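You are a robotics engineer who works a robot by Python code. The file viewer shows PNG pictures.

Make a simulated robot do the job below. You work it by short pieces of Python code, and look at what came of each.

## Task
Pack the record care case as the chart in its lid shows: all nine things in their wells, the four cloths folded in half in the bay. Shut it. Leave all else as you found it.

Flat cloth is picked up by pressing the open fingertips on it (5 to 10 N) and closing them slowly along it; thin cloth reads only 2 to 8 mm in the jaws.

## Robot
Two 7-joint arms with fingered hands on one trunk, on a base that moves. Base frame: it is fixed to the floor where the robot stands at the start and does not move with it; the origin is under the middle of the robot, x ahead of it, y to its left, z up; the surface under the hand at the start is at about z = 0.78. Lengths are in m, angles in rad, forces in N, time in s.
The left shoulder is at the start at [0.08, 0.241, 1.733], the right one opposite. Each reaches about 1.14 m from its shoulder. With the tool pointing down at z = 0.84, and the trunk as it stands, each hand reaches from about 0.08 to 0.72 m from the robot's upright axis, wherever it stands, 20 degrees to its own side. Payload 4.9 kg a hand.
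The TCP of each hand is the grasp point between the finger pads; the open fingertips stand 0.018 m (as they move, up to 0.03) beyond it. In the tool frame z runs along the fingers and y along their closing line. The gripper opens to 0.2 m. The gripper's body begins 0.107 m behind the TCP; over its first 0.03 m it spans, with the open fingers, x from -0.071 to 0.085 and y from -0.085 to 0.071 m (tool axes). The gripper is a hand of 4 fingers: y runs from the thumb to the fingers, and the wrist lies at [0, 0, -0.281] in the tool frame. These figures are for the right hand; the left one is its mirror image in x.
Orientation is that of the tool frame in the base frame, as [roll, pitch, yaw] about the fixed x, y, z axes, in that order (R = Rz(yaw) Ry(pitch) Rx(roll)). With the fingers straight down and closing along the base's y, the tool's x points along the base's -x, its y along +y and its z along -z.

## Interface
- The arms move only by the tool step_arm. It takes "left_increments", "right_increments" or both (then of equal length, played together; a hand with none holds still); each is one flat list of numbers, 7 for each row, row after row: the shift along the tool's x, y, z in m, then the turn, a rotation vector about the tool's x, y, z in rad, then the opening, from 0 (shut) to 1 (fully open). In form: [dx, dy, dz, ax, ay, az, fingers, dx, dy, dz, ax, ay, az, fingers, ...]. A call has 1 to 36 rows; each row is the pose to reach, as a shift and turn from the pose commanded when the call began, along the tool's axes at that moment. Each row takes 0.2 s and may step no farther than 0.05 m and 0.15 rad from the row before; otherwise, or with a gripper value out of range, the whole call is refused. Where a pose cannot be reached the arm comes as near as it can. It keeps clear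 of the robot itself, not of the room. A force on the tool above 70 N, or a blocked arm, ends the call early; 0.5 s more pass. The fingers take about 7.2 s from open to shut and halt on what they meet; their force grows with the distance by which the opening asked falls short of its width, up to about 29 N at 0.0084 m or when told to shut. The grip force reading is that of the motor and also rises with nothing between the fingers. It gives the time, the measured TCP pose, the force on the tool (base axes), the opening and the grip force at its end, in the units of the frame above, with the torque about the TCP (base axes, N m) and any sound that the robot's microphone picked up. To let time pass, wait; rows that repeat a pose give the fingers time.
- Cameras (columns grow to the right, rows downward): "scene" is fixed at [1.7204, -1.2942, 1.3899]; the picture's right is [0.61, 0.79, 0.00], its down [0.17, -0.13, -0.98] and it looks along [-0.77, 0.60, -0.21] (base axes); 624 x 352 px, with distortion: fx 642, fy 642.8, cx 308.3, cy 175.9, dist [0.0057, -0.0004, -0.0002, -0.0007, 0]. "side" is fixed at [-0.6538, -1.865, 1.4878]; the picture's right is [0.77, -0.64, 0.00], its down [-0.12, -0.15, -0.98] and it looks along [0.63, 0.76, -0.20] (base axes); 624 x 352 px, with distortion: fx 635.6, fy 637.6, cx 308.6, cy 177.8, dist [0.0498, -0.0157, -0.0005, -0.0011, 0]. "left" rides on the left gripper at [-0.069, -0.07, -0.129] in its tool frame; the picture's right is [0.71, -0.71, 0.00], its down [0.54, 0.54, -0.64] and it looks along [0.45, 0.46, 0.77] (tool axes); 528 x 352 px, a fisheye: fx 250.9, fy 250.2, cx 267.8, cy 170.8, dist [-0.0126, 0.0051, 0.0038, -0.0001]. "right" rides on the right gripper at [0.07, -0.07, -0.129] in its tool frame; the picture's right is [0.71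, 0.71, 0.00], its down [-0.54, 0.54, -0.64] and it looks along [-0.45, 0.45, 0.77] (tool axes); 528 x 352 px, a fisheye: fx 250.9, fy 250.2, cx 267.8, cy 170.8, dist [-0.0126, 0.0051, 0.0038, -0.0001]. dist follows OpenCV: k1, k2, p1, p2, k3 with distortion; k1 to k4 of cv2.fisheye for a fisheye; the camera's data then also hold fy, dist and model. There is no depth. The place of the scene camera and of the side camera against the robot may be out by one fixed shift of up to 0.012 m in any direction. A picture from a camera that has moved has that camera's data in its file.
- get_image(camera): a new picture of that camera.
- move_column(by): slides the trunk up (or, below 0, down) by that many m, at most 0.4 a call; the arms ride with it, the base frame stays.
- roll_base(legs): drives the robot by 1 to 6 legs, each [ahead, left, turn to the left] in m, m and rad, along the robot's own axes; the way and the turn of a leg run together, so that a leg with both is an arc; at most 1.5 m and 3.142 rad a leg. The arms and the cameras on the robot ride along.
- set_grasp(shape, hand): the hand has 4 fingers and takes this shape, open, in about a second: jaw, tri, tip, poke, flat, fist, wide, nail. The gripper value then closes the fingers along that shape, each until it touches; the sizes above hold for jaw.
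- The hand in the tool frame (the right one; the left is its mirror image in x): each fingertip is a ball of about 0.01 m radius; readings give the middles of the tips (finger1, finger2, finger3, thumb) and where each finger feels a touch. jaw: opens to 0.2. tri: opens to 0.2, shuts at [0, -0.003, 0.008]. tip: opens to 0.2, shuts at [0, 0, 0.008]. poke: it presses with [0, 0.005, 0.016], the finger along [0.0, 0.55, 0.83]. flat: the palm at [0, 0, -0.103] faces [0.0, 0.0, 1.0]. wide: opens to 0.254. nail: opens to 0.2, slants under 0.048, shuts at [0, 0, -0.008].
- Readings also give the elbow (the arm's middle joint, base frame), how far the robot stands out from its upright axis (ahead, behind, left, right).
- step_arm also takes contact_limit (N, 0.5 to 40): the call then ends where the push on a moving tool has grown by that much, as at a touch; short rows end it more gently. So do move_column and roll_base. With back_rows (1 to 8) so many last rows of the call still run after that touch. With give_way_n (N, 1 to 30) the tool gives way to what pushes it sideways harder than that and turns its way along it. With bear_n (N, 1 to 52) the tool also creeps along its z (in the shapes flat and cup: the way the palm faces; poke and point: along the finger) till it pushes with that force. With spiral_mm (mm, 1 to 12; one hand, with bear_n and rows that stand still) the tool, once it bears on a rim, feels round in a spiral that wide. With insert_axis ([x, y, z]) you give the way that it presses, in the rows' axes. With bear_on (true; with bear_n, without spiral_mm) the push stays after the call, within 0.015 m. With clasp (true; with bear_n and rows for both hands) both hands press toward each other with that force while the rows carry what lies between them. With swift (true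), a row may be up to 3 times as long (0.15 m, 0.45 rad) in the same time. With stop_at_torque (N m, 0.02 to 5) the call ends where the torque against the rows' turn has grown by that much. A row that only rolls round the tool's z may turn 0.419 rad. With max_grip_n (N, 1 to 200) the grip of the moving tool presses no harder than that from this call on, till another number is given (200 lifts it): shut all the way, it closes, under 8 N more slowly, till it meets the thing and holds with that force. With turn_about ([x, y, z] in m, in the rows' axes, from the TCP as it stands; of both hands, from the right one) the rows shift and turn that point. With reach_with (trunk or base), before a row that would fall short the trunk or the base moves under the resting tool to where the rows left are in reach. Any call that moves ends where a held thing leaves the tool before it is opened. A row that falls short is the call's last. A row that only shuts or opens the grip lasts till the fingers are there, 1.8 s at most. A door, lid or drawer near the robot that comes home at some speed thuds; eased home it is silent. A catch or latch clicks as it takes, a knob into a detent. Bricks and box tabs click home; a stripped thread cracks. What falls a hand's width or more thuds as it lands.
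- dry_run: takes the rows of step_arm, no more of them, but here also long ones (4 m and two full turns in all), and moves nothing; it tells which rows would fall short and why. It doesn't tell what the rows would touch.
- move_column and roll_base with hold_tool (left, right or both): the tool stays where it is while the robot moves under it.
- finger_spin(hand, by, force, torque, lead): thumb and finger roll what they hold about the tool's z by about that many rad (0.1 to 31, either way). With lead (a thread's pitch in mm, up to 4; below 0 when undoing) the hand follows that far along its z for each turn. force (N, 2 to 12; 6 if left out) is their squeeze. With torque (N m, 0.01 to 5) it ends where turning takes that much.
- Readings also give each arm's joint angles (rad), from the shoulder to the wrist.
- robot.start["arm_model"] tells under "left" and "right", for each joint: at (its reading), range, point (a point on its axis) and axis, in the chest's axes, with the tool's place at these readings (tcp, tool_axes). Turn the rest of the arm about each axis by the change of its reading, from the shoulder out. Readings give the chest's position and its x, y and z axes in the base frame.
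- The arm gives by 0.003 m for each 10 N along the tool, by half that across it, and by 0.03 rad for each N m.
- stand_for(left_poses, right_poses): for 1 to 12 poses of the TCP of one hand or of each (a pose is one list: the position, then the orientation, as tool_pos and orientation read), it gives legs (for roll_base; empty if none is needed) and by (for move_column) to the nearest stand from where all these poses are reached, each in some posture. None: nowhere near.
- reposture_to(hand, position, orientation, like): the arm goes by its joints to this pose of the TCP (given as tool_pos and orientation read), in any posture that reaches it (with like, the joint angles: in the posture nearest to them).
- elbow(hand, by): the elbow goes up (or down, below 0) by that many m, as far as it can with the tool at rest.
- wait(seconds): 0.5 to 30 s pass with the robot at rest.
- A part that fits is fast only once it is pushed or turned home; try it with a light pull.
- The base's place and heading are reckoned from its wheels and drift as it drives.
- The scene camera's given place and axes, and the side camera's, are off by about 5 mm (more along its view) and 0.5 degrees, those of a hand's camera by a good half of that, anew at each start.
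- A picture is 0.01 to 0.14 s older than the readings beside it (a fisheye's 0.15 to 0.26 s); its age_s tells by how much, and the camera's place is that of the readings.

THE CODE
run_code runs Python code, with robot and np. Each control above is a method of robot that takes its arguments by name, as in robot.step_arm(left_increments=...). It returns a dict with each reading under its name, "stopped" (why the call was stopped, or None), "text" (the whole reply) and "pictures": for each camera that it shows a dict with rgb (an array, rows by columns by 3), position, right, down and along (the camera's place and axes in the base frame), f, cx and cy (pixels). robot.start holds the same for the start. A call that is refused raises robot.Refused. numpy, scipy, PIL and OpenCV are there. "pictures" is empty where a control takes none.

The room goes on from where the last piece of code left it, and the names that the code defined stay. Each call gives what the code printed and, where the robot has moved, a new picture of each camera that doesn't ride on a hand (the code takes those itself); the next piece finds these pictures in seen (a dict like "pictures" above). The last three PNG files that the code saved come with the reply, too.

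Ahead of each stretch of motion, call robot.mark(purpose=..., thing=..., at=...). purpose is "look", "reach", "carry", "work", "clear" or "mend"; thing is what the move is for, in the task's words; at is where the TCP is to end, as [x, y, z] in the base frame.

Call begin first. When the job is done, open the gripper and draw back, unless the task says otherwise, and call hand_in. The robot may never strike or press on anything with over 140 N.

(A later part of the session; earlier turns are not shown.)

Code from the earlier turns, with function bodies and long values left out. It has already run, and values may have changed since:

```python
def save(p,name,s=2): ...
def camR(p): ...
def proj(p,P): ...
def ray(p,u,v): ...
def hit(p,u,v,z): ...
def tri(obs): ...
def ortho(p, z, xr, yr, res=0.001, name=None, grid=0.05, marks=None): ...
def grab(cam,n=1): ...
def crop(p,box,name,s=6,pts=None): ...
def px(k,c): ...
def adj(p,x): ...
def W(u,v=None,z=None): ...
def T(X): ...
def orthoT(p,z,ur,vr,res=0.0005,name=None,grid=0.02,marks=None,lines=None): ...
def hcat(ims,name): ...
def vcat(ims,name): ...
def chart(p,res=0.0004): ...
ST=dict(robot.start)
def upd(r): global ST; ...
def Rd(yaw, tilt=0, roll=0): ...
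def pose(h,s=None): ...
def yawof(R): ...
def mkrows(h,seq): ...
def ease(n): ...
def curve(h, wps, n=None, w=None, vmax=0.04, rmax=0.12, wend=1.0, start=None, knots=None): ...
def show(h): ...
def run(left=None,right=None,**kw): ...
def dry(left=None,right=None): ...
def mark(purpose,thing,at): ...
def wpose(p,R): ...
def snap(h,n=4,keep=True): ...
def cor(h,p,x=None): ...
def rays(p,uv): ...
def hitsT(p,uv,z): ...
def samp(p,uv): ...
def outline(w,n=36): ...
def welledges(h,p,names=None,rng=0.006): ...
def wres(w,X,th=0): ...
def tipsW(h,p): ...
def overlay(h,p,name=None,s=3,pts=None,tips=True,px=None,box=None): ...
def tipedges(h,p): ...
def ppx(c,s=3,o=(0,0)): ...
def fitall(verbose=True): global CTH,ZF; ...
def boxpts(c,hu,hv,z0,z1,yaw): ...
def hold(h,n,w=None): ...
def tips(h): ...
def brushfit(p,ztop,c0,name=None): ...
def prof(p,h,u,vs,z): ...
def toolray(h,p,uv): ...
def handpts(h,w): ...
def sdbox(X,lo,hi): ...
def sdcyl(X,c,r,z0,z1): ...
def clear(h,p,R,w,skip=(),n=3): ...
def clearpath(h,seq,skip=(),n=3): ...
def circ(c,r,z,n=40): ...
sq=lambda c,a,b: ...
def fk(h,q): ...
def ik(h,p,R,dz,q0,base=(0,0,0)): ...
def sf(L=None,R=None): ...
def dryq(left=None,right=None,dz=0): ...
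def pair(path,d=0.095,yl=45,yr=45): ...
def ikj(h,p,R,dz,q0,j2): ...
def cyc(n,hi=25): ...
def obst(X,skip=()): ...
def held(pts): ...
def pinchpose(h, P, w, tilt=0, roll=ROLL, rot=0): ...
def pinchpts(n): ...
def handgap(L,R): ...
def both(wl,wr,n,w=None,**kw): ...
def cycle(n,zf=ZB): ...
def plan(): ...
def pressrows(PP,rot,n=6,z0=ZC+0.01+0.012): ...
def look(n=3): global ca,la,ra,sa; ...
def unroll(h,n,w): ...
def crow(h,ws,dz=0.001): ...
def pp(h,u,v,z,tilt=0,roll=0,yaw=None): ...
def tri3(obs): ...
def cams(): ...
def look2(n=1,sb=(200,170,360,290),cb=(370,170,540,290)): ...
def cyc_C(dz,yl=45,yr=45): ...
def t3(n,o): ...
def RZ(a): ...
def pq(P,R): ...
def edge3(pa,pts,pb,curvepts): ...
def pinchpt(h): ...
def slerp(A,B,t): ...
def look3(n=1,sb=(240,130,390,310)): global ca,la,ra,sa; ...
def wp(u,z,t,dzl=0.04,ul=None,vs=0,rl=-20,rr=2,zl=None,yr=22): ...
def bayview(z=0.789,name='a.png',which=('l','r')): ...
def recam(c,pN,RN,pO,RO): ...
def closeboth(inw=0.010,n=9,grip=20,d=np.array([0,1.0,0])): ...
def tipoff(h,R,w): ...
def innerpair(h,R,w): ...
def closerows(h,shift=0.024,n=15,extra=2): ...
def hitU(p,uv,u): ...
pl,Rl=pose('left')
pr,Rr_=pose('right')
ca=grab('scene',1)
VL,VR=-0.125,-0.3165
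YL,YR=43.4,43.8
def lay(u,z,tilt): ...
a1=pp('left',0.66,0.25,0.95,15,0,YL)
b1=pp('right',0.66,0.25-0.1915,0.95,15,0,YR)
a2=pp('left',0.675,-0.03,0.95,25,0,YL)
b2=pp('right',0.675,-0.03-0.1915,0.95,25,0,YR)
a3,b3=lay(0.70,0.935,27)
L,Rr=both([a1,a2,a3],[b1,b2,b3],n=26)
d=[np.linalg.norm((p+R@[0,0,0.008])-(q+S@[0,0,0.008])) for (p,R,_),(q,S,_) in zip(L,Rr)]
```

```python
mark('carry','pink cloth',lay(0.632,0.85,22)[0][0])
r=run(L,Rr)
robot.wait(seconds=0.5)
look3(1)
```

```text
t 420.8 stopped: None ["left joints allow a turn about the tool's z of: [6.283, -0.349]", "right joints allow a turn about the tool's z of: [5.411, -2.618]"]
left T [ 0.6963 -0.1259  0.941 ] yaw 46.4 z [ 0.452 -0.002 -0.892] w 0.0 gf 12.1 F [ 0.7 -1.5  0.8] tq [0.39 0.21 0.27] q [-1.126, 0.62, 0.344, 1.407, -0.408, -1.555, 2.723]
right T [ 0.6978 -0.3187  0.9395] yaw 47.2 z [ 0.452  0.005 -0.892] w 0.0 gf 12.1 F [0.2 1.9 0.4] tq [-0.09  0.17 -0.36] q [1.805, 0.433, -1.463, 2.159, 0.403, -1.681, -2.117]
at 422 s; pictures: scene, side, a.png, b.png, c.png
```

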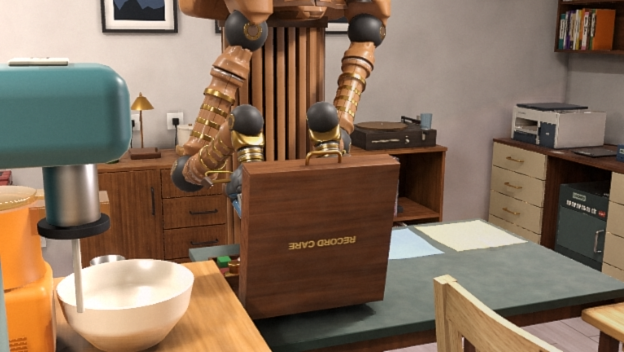

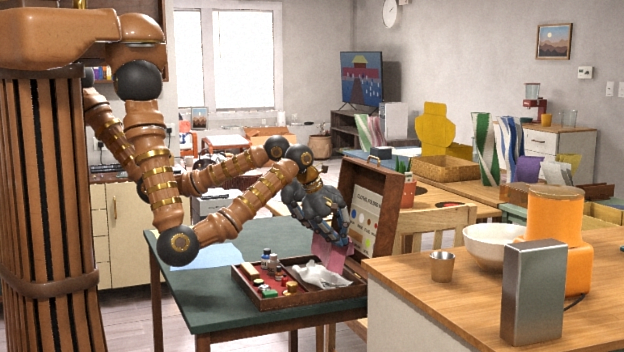

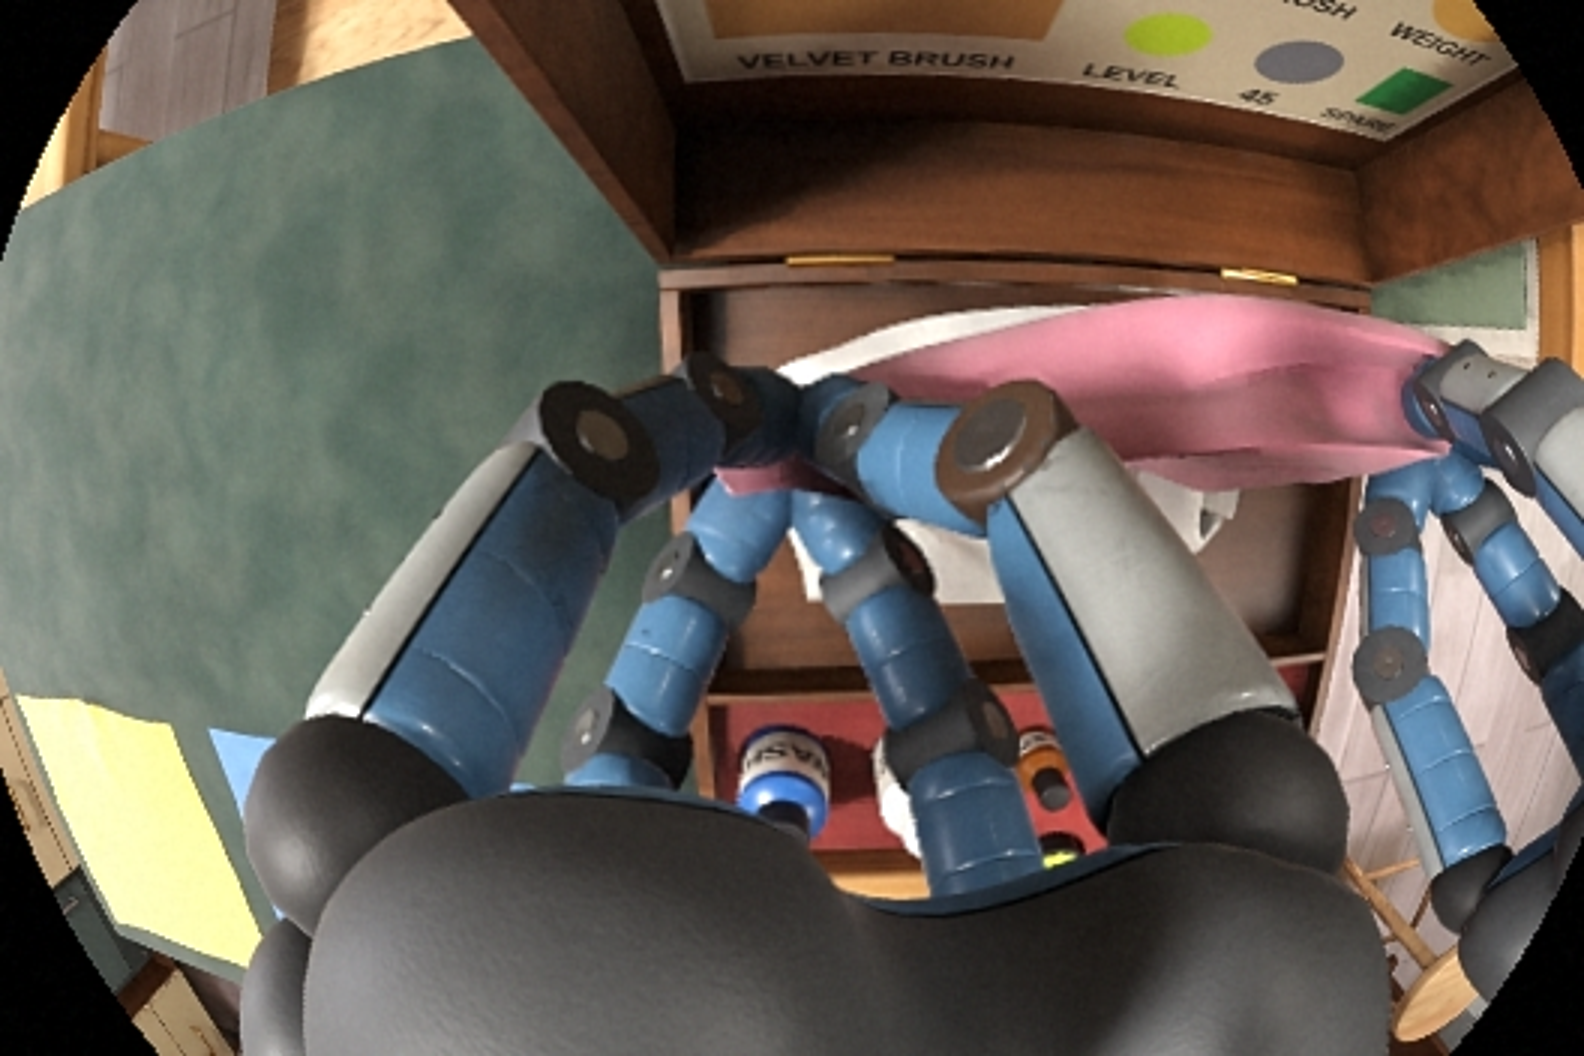

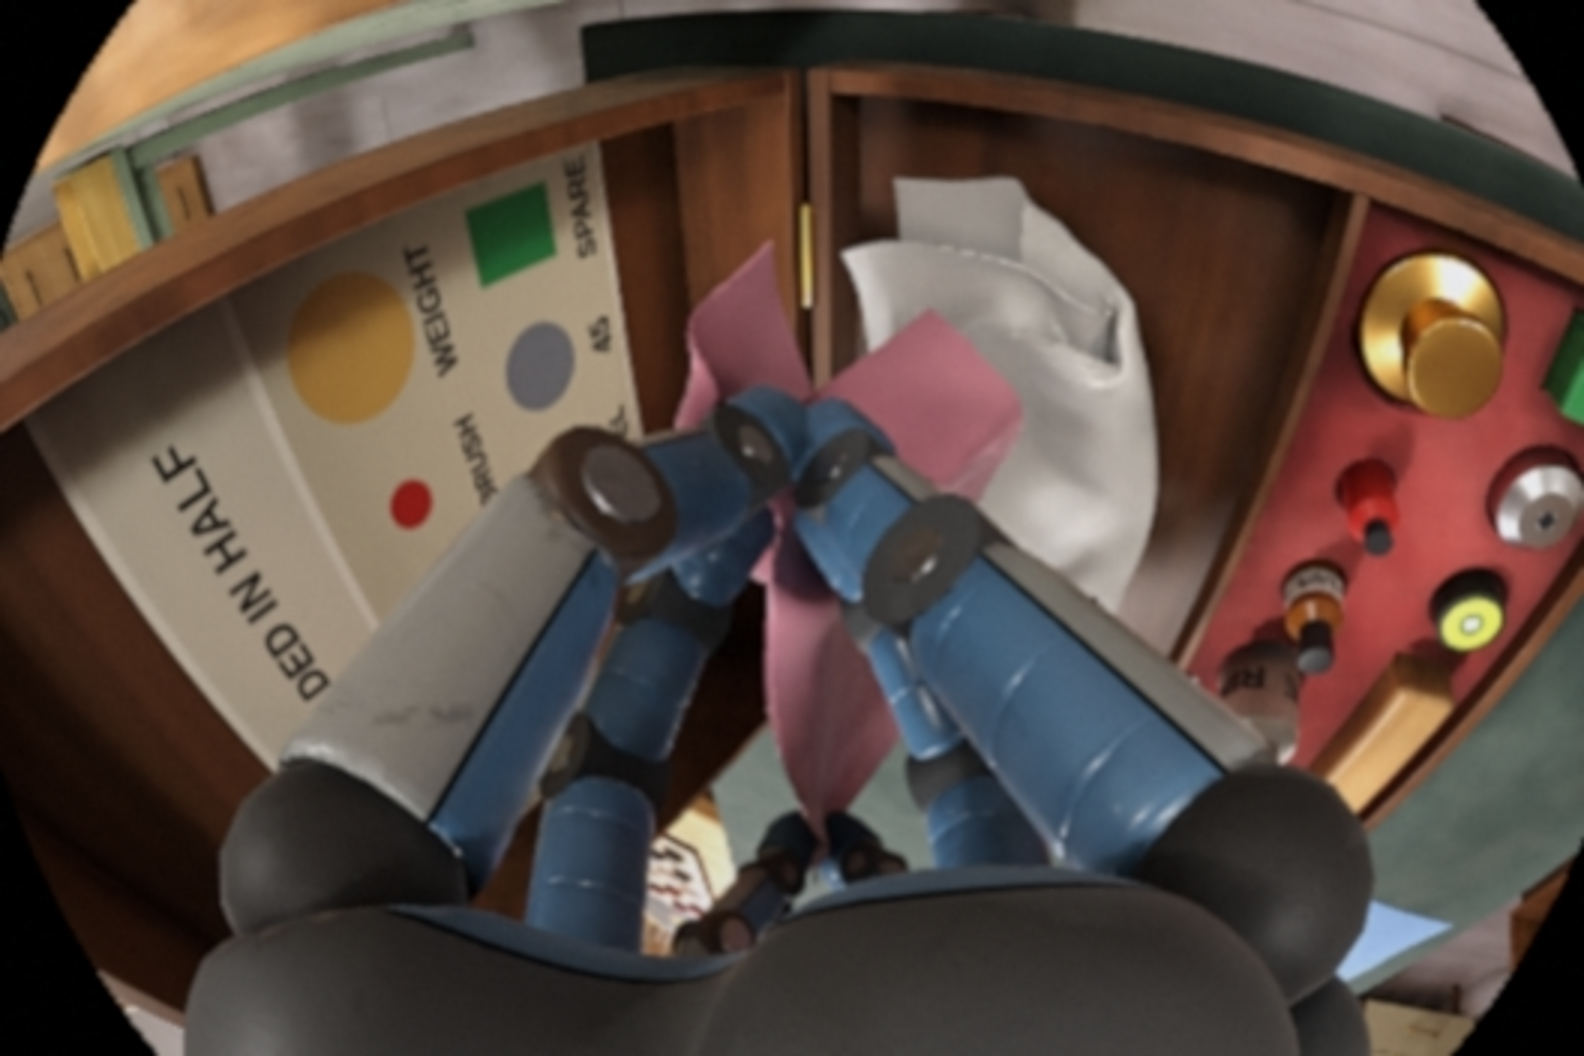

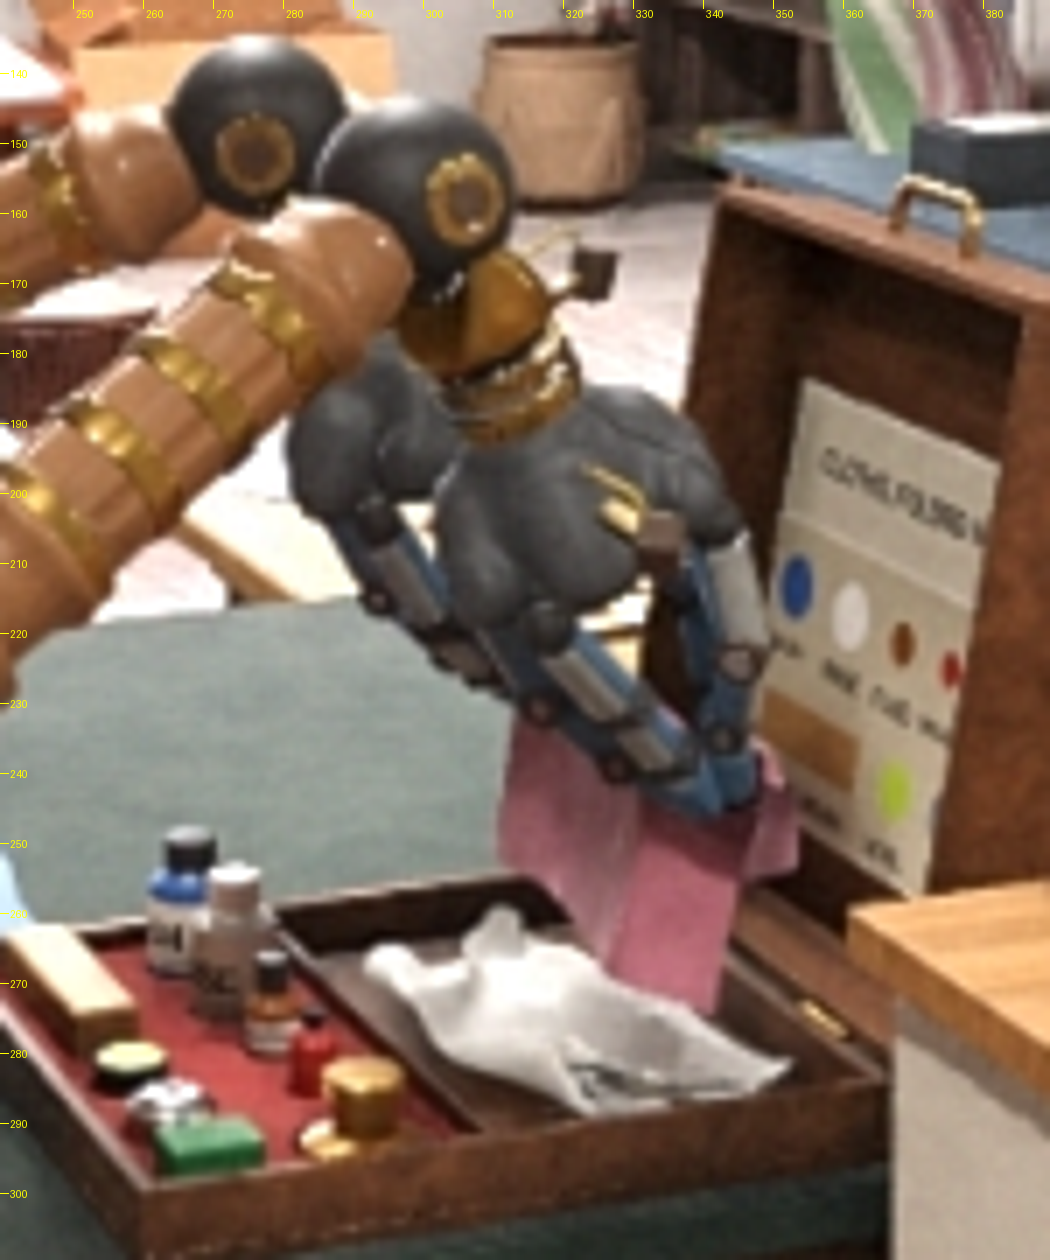

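```python
cl,cr,cs,cc=cams()
print(T(ST['right_elbow']),T(ST['left_elbow']))
print('near right corner',tri3([(cr,(932/3,312/3)),(cs,(341.3,274.3))]))
print('near kink',tri3([(cr,(1022/3,410/3)),(cs,(326,267))]))
print('far right corner',tri3([(cr,(772/3,242/3)),(cs,(353.5,254))]),tri3([(cr,(772/3,242/3)),(cs,(346.5,254.5))]))
def hitV(p,uv,v):
    r=rays(p,uv); o=T(np.array(p['position'])); d=T(r); t=(v-o[1])/d[:,1]; return o+t[:,None]*d
print('near left corner',hitV(cs,[(311,252.5)],-0.115).round(4))
```

```text
[ 0.20636967 -0.39243542  1.        ] [0.21227459 0.0521488  1.063     ]
near right corner (array([ 0.7084, -0.3088,  0.8199]), [0.0019, 0.0019])
near kink (array([ 0.6665, -0.2927,  0.8439]), [0.0001, 0.0001])
far right corner (array([ 0.7268, -0.3561,  0.8968]), [0.0013, 0.0013]) (array([ 0.7133, -0.357 ,  0.9013]), [0.0085, 0.0085])
near left corner [[ 0.687  -0.115   0.8341]]
at 422 s; pictures: none, as the robot has not moved
```

```python
VL,VR=-0.122,-0.3265
a,b=lay(0.733,0.92,33)
L,Rr=both([a],[b],n=6)
clearpath('left',L); clearpath('right',Rr); dry(L,Rr)
r=run(L,Rr)
robot.wait(seconds=0.5)
look3(1); print(T(ST['right_elbow']))
```

```text
clear [('lid', (0.0338, 5)), ('back', (0.0927, 5)), ('lwall', (0.0976, 5))]
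clear [('lid', (0.0375, 5)), ('counter', (0.0572, 5)), ('back', (0.0927, 5))]
every row is in reach
left fingertips at the last pose, as now bent (base frame): [[0.669, -0.338, 0.925], [0.654, -0.33, 0.915], [0.651, -0.344, 0.913], [0.663, -0.351, 0.924]]
right fingertips at the last pose, as now bent (base frame): [[0.592, -0.537, 0.913], [0.593, -0.522, 0.916], [0.611, -0.528, 0.929], [0.601, -0.544, 0.921]]
t 423.2 stopped: None ["left joints allow a turn about the tool's z of: [6.283, -0.349]", "right joints allow a turn about the tool's z of: [5.411, -2.793]"]
left T [ 0.728  -0.124   0.9283] yaw 48.5 z [ 0.545  0.    -0.838] w 0.0 gf 11.9 F [ 1.3 -4.5  0.5] tq [-0.01  0.26  0.25] q [-1.105, 0.607, 0.328, 1.356, -0.438, -1.401, 2.752]
right T [ 0.729  -0.3254  0.9266] yaw 48.8 z [ 0.544  0.004 -0.839] w 0.0 gf 12.7 F [0.7 6.1 1. ] tq [-0.29  0.4  -0.34] q [1.843, 0.391, -1.485, 2.105, 0.354, -1.522, -2.173]
[ 0.19921426 -0.3768855   0.991     ]
at 424 s; pictures: scene, side, a.png, b.png, c.png
```

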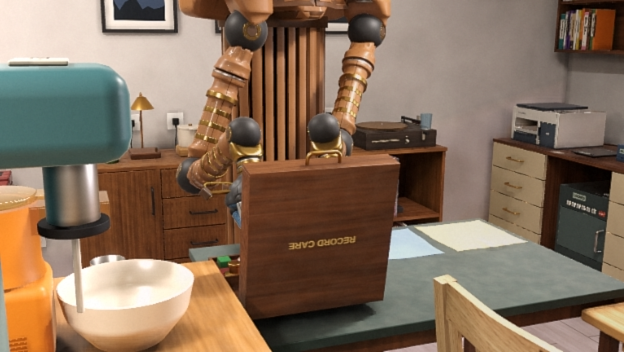

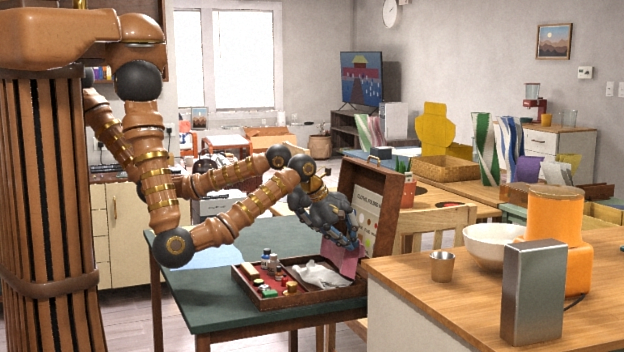

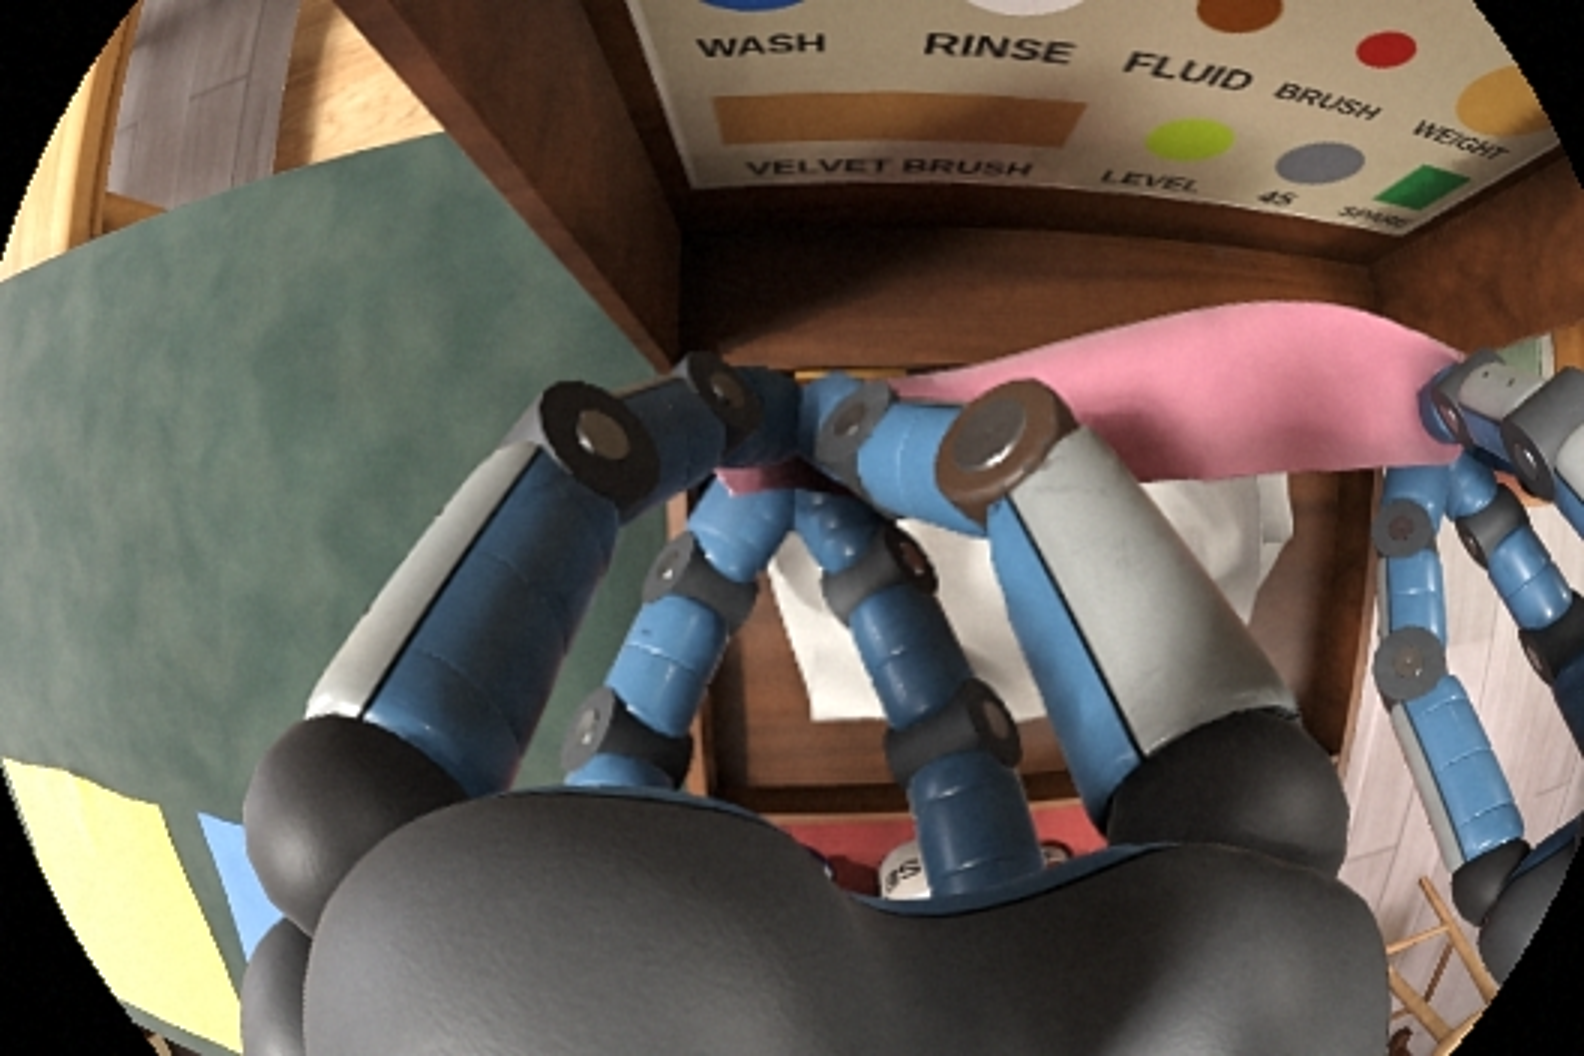

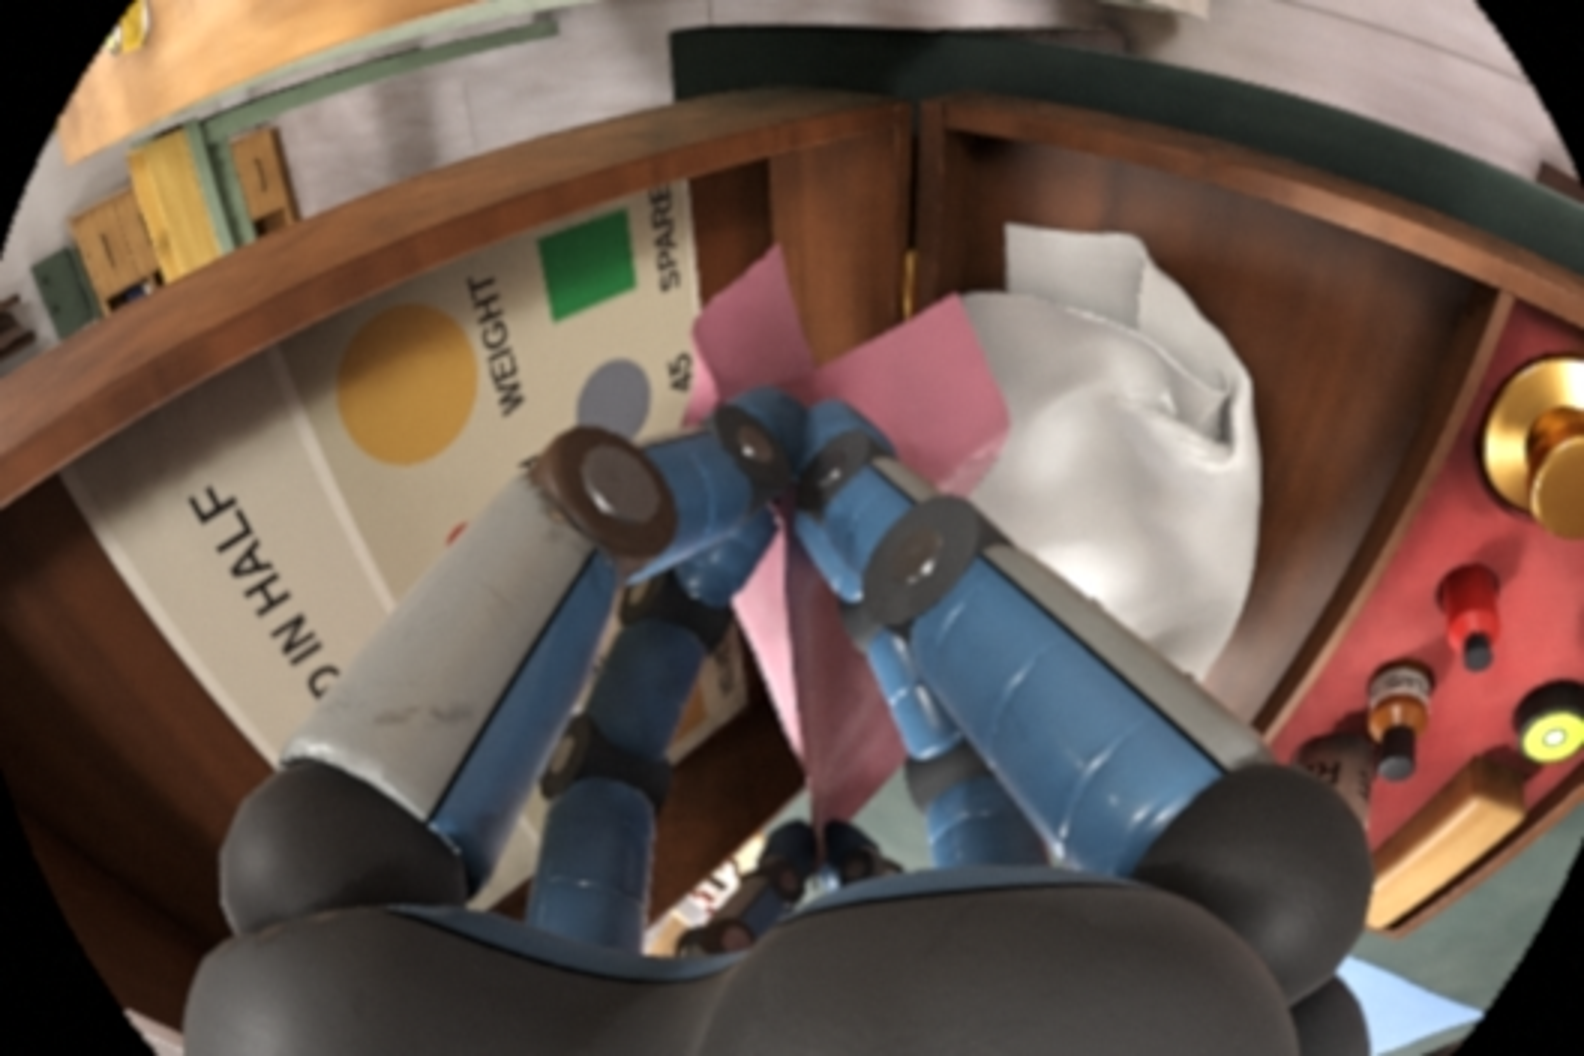

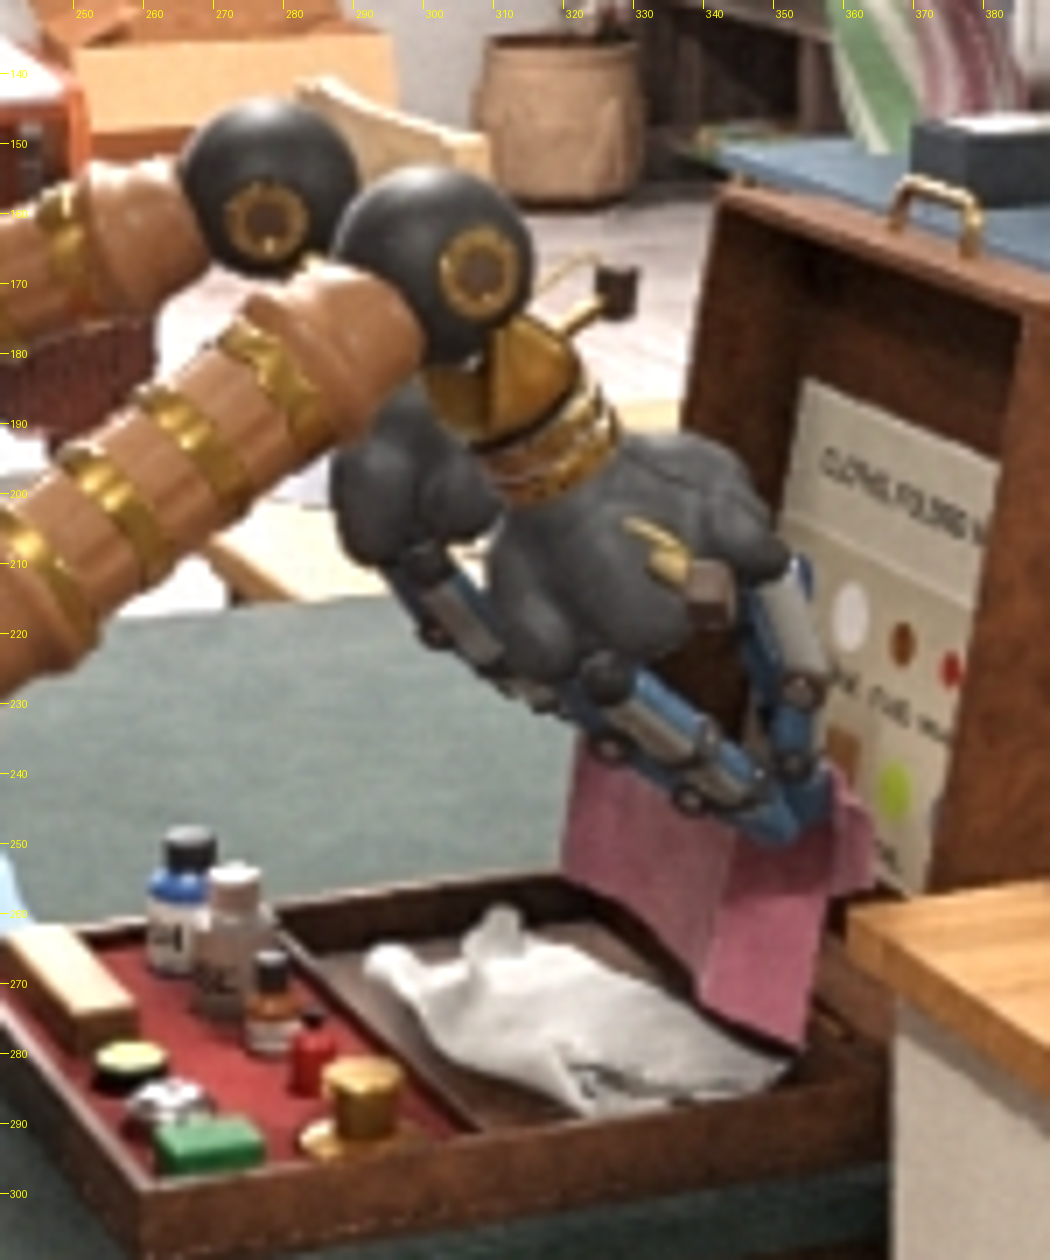

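```python
VL,VR=-0.1235,-0.3245
wp=[lay(0.729,0.898,33),lay(0.70,0.887,32),lay(0.667,0.868,30)]
L,Rr=both([w[0] for w in wp],[w[1] for w in wp],n=10)
clearpath('left',L); clearpath('right',Rr); dry(L,Rr)
r=run(L,Rr)
robot.wait(seconds=0.5)
look3(1); print(T(ST['right_elbow']))
```

```text
clear [('lid', (0.0336, 1)), ('rinse', (0.0507, 9)), ('lwall', (0.0524, 9))]
clear [('lid', (0.0364, 1)), ('counter', (0.0518, 7)), ('rwall', (0.0597, 9))]
every row is in reach
left fingertips at the last pose, as now bent (base frame): [[0.607, -0.318, 0.871], [0.592, -0.31, 0.862], [0.589, -0.324, 0.86], [0.602, -0.331, 0.87]]
right fingertips at the last pose, as now bent (base frame): [[0.529, -0.515, 0.862], [0.53, -0.501, 0.864], [0.548, -0.507, 0.876], [0.538, -0.522, 0.869]]
t 426.4 stopped: None ["left joints allow a turn about the tool's z of: [6.283, -0.524]", "right joints allow a turn about the tool's z of: [5.76, -0.349]"]
left T [ 0.6638 -0.1235  0.8744] yaw 47.6 z [ 0.508 -0.002 -0.862] w 0.0 gf 12.3 F [ 1.4 -4.8  0.5] tq [0.43 0.43 0.27] q [-1.173, 0.476, 0.333, 1.449, -0.412, -1.424, 2.813]
right T [ 0.6611 -0.325   0.8743] yaw 48.0 z [ 0.506 -0.003 -0.862] w 0.0 gf 11.7 F [ 1.3  4.6 -0.1] tq [-0.02  0.28 -0.25] q [1.667, -0.157, -0.949, 2.164, 0.087, -1.583, -2.752]
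[ 0.17371905 -0.15279624  0.958     ]
at 427 s; pictures: scene, side, a.png, b.png, c.png
```

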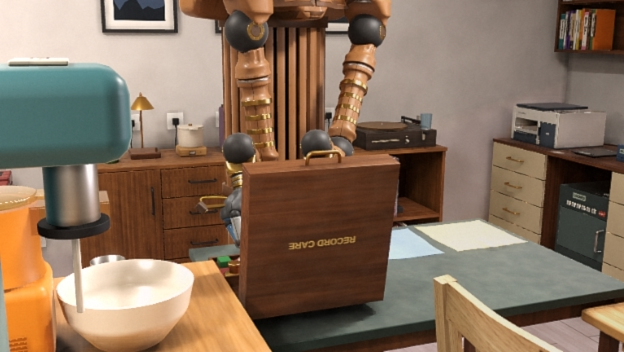

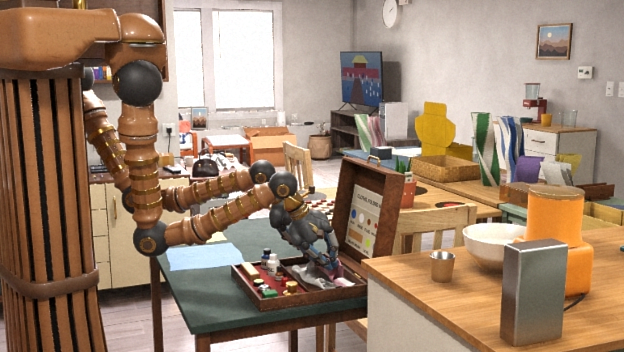

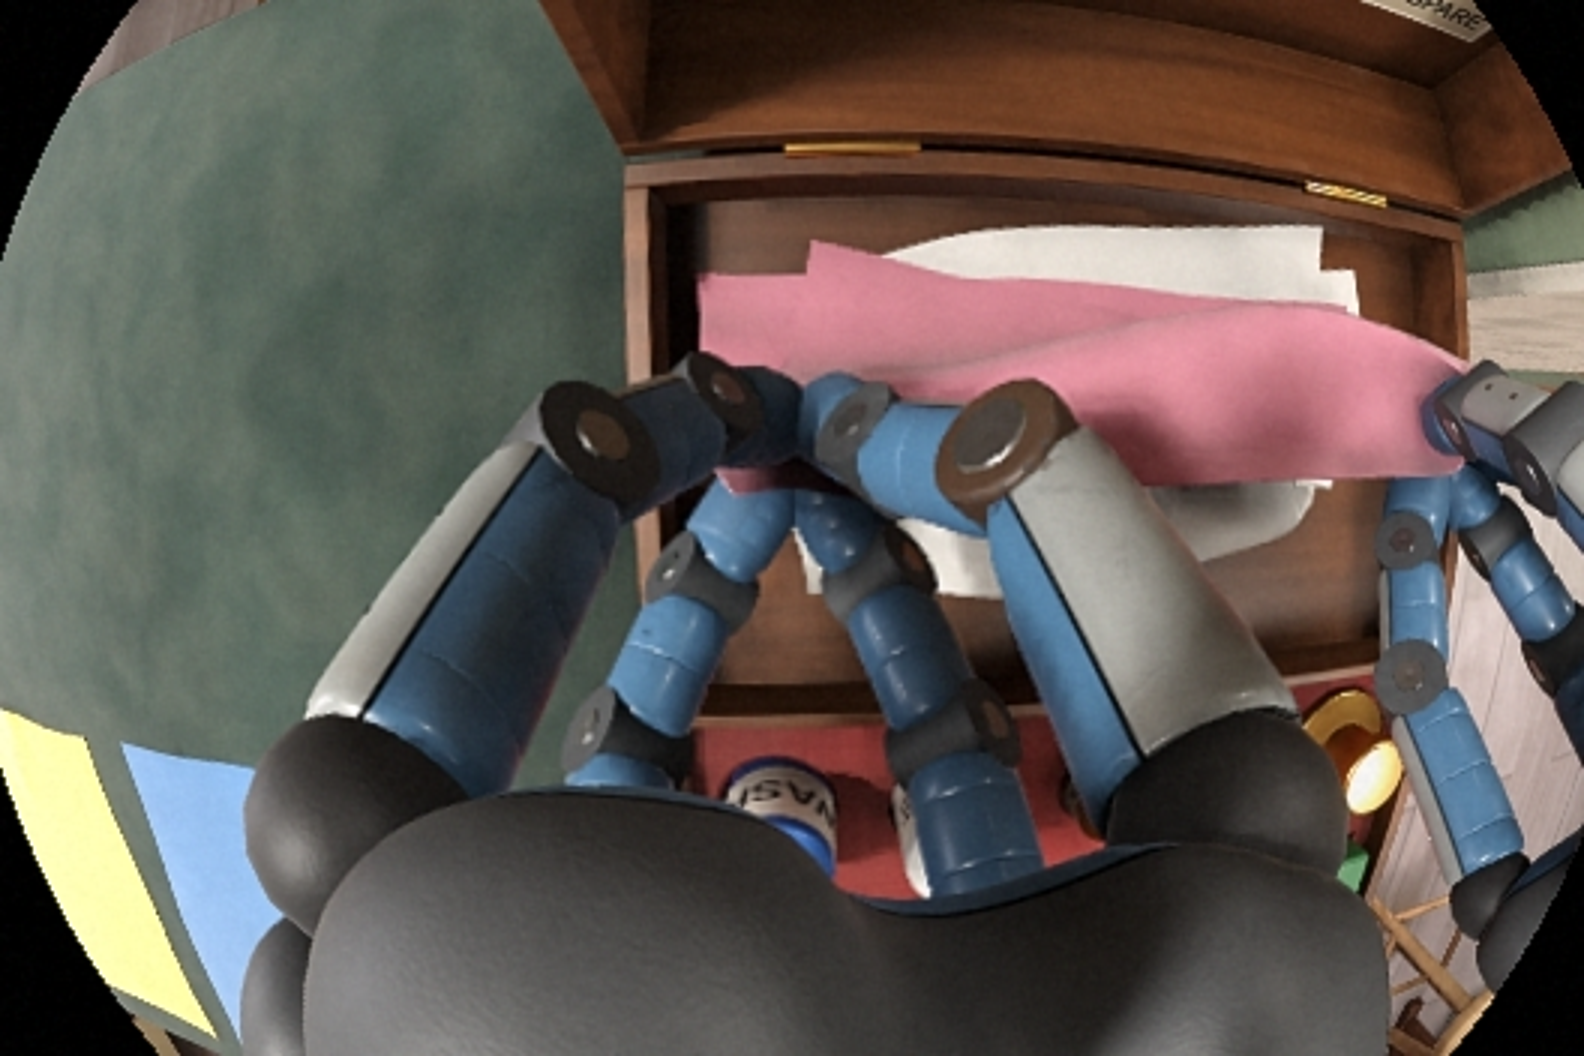

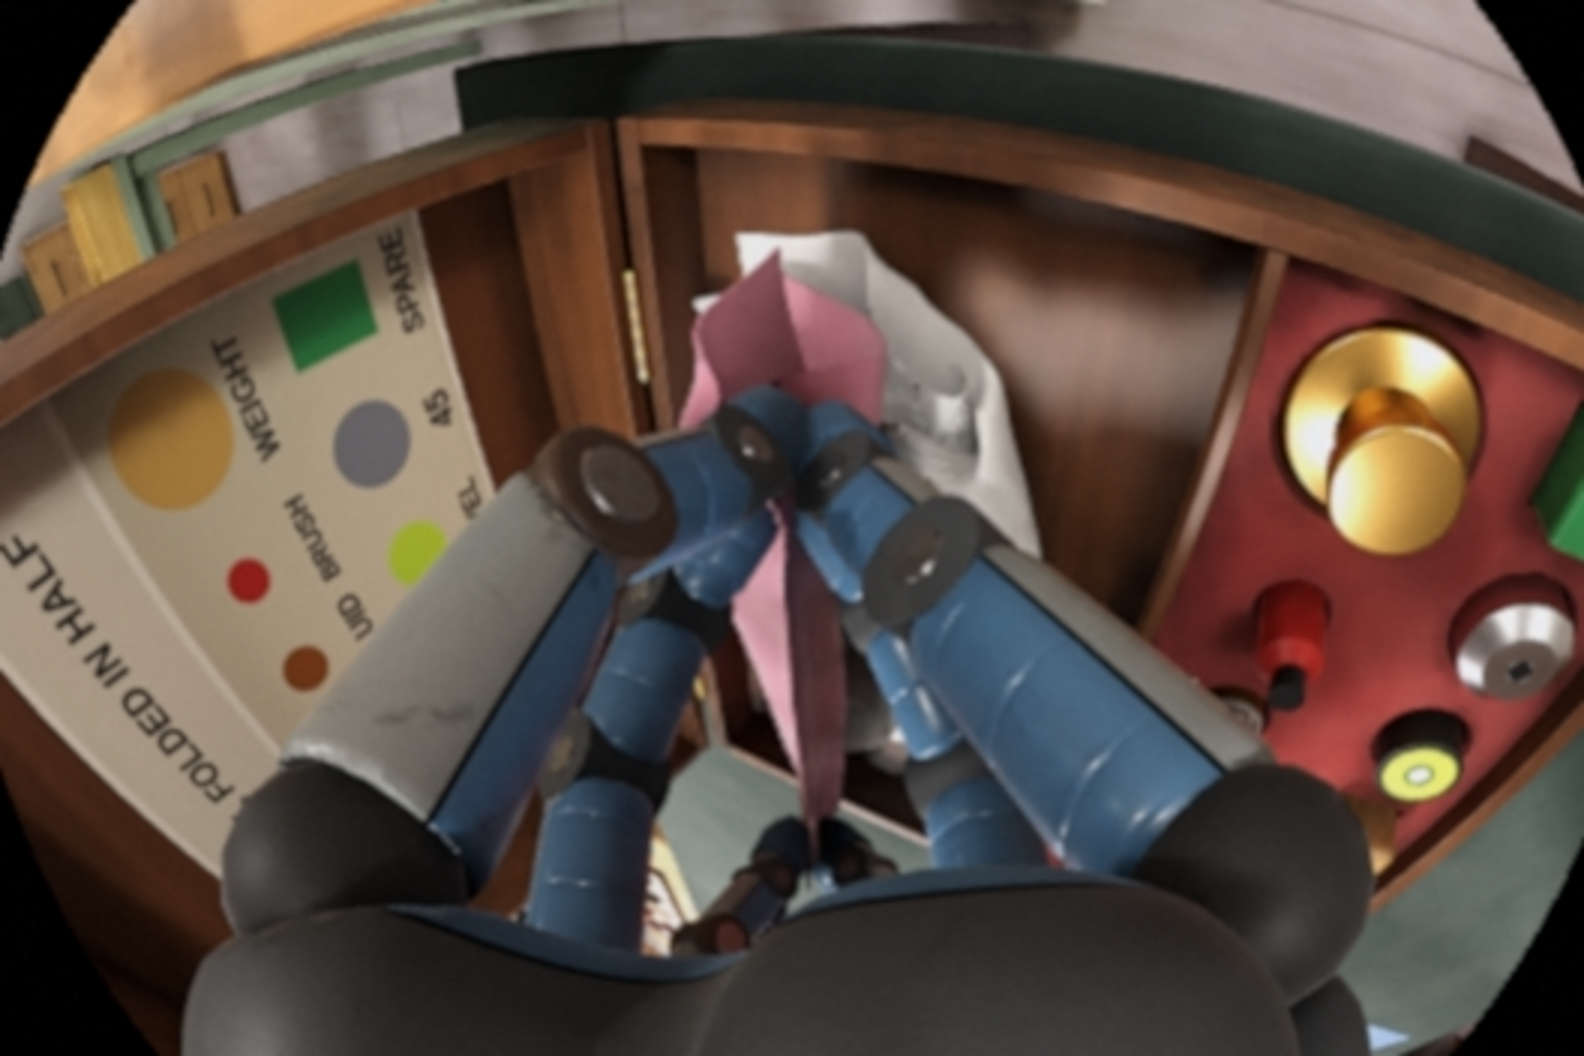

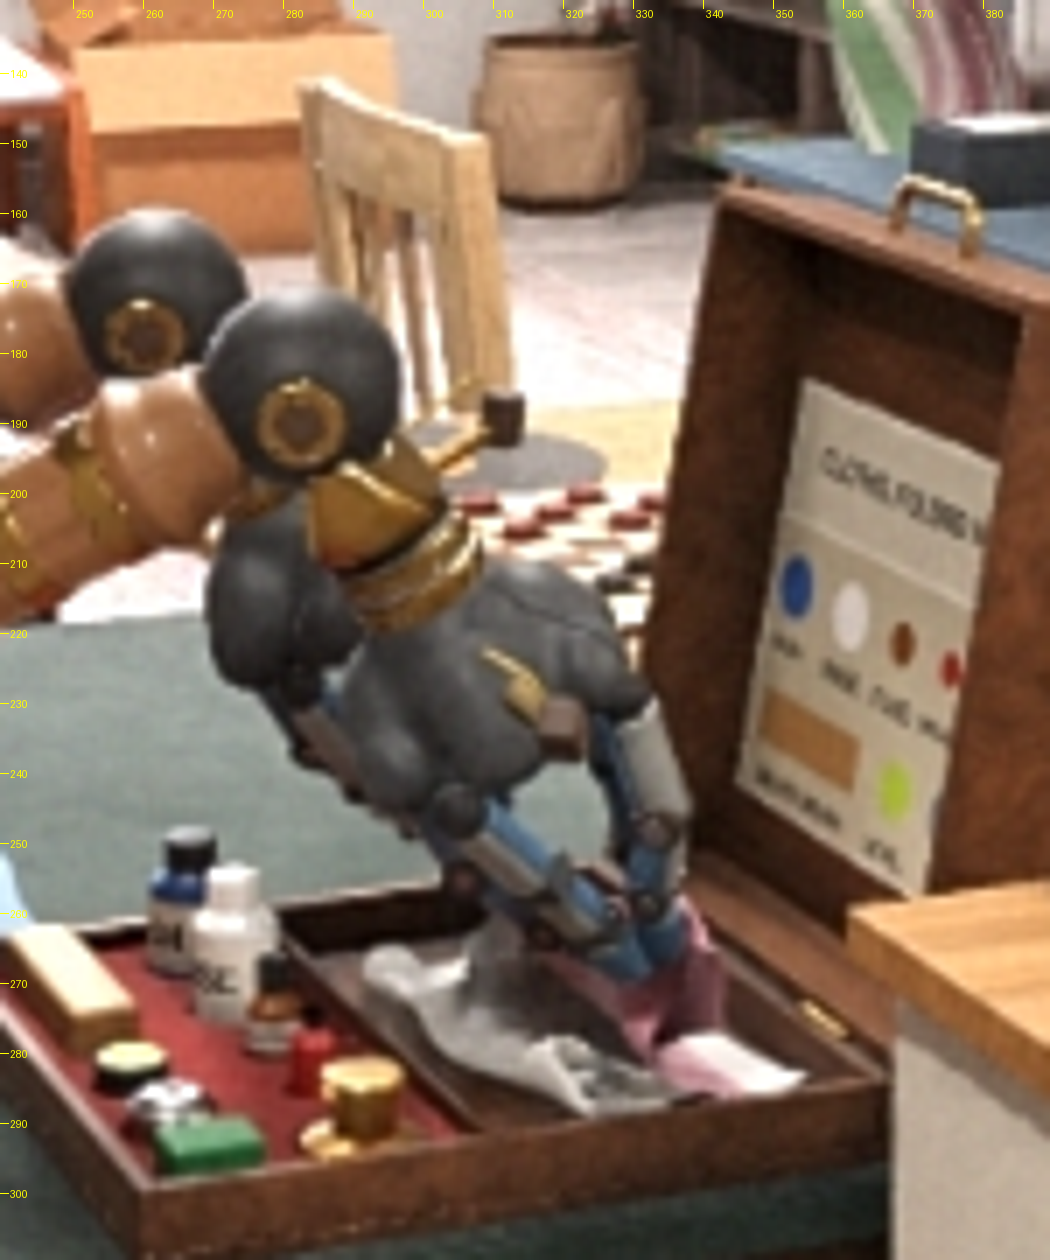

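```python
VL,VR=-0.130,-0.327
wp=[lay(0.648,0.855,26),lay(0.630,0.844,19)]
L,Rr=both([w[0] for w in wp],[w[1] for w in wp],n=6)
print(clear('left',*wp[1][0],0.045),clear('right',*wp[1][1],0.045))
clearpath('left',L); clearpath('right',Rr); dry(L,Rr)
r=run(L,Rr)
robot.wait(seconds=0.5)
look3(1); print(T(ST['right_elbow']))
```

```text
[('rinse', 0.0117), ('wash', 0.0216), ('div', 0.0262)] [('div', 0.0264), ('rwall', 0.0306), ('red', 0.0329)]
clear [('rinse', (0.0182, 5)), ('wash', (0.0234, 5)), ('div', (0.0369, 5))]
clear [('div', (0.037, 5)), ('weight', (0.0393, 5)), ('red', (0.0398, 5))]
every row is in reach
left fingertips at the last pose, as now bent (base frame): [[0.57, -0.312, 0.846], [0.554, -0.305, 0.841], [0.549, -0.319, 0.839], [0.564, -0.326, 0.845]]
right fingertips at the last pose, as now bent (base frame): [[0.494, -0.505, 0.84], [0.495, -0.492, 0.842], [0.515, -0.498, 0.85], [0.504, -0.513, 0.844]]
t 428.7 stopped: None ["left joints allow a turn about the tool's z of: [6.283, -0.349]", "right joints allow a turn about the tool's z of: [5.585, -0.349]"]
left T [ 0.6269 -0.1284  0.852 ] yaw 45.0 z [ 0.321 -0.002 -0.947] w 0.0 gf 11.8 F [ 1.4 -2.7  0.3] tq [0.42 0.3  0.18] q [-1.178, 0.517, 0.367, 1.396, -0.335, -1.583, 2.791]
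right T [ 0.6282 -0.3277  0.8532] yaw 45.3 z [ 0.325 -0.    -0.946] w 0.0 gf 12.2 F [0.9 2.6 0.2] tq [-0.03  0.29 -0.15] q [1.553, -0.072, -0.894, 2.128, 0.058, -1.766, -2.669]
[ 0.17882831 -0.18793732  0.955     ]
at 429 s; pictures: scene, side, a.png, b.png, c.png
```

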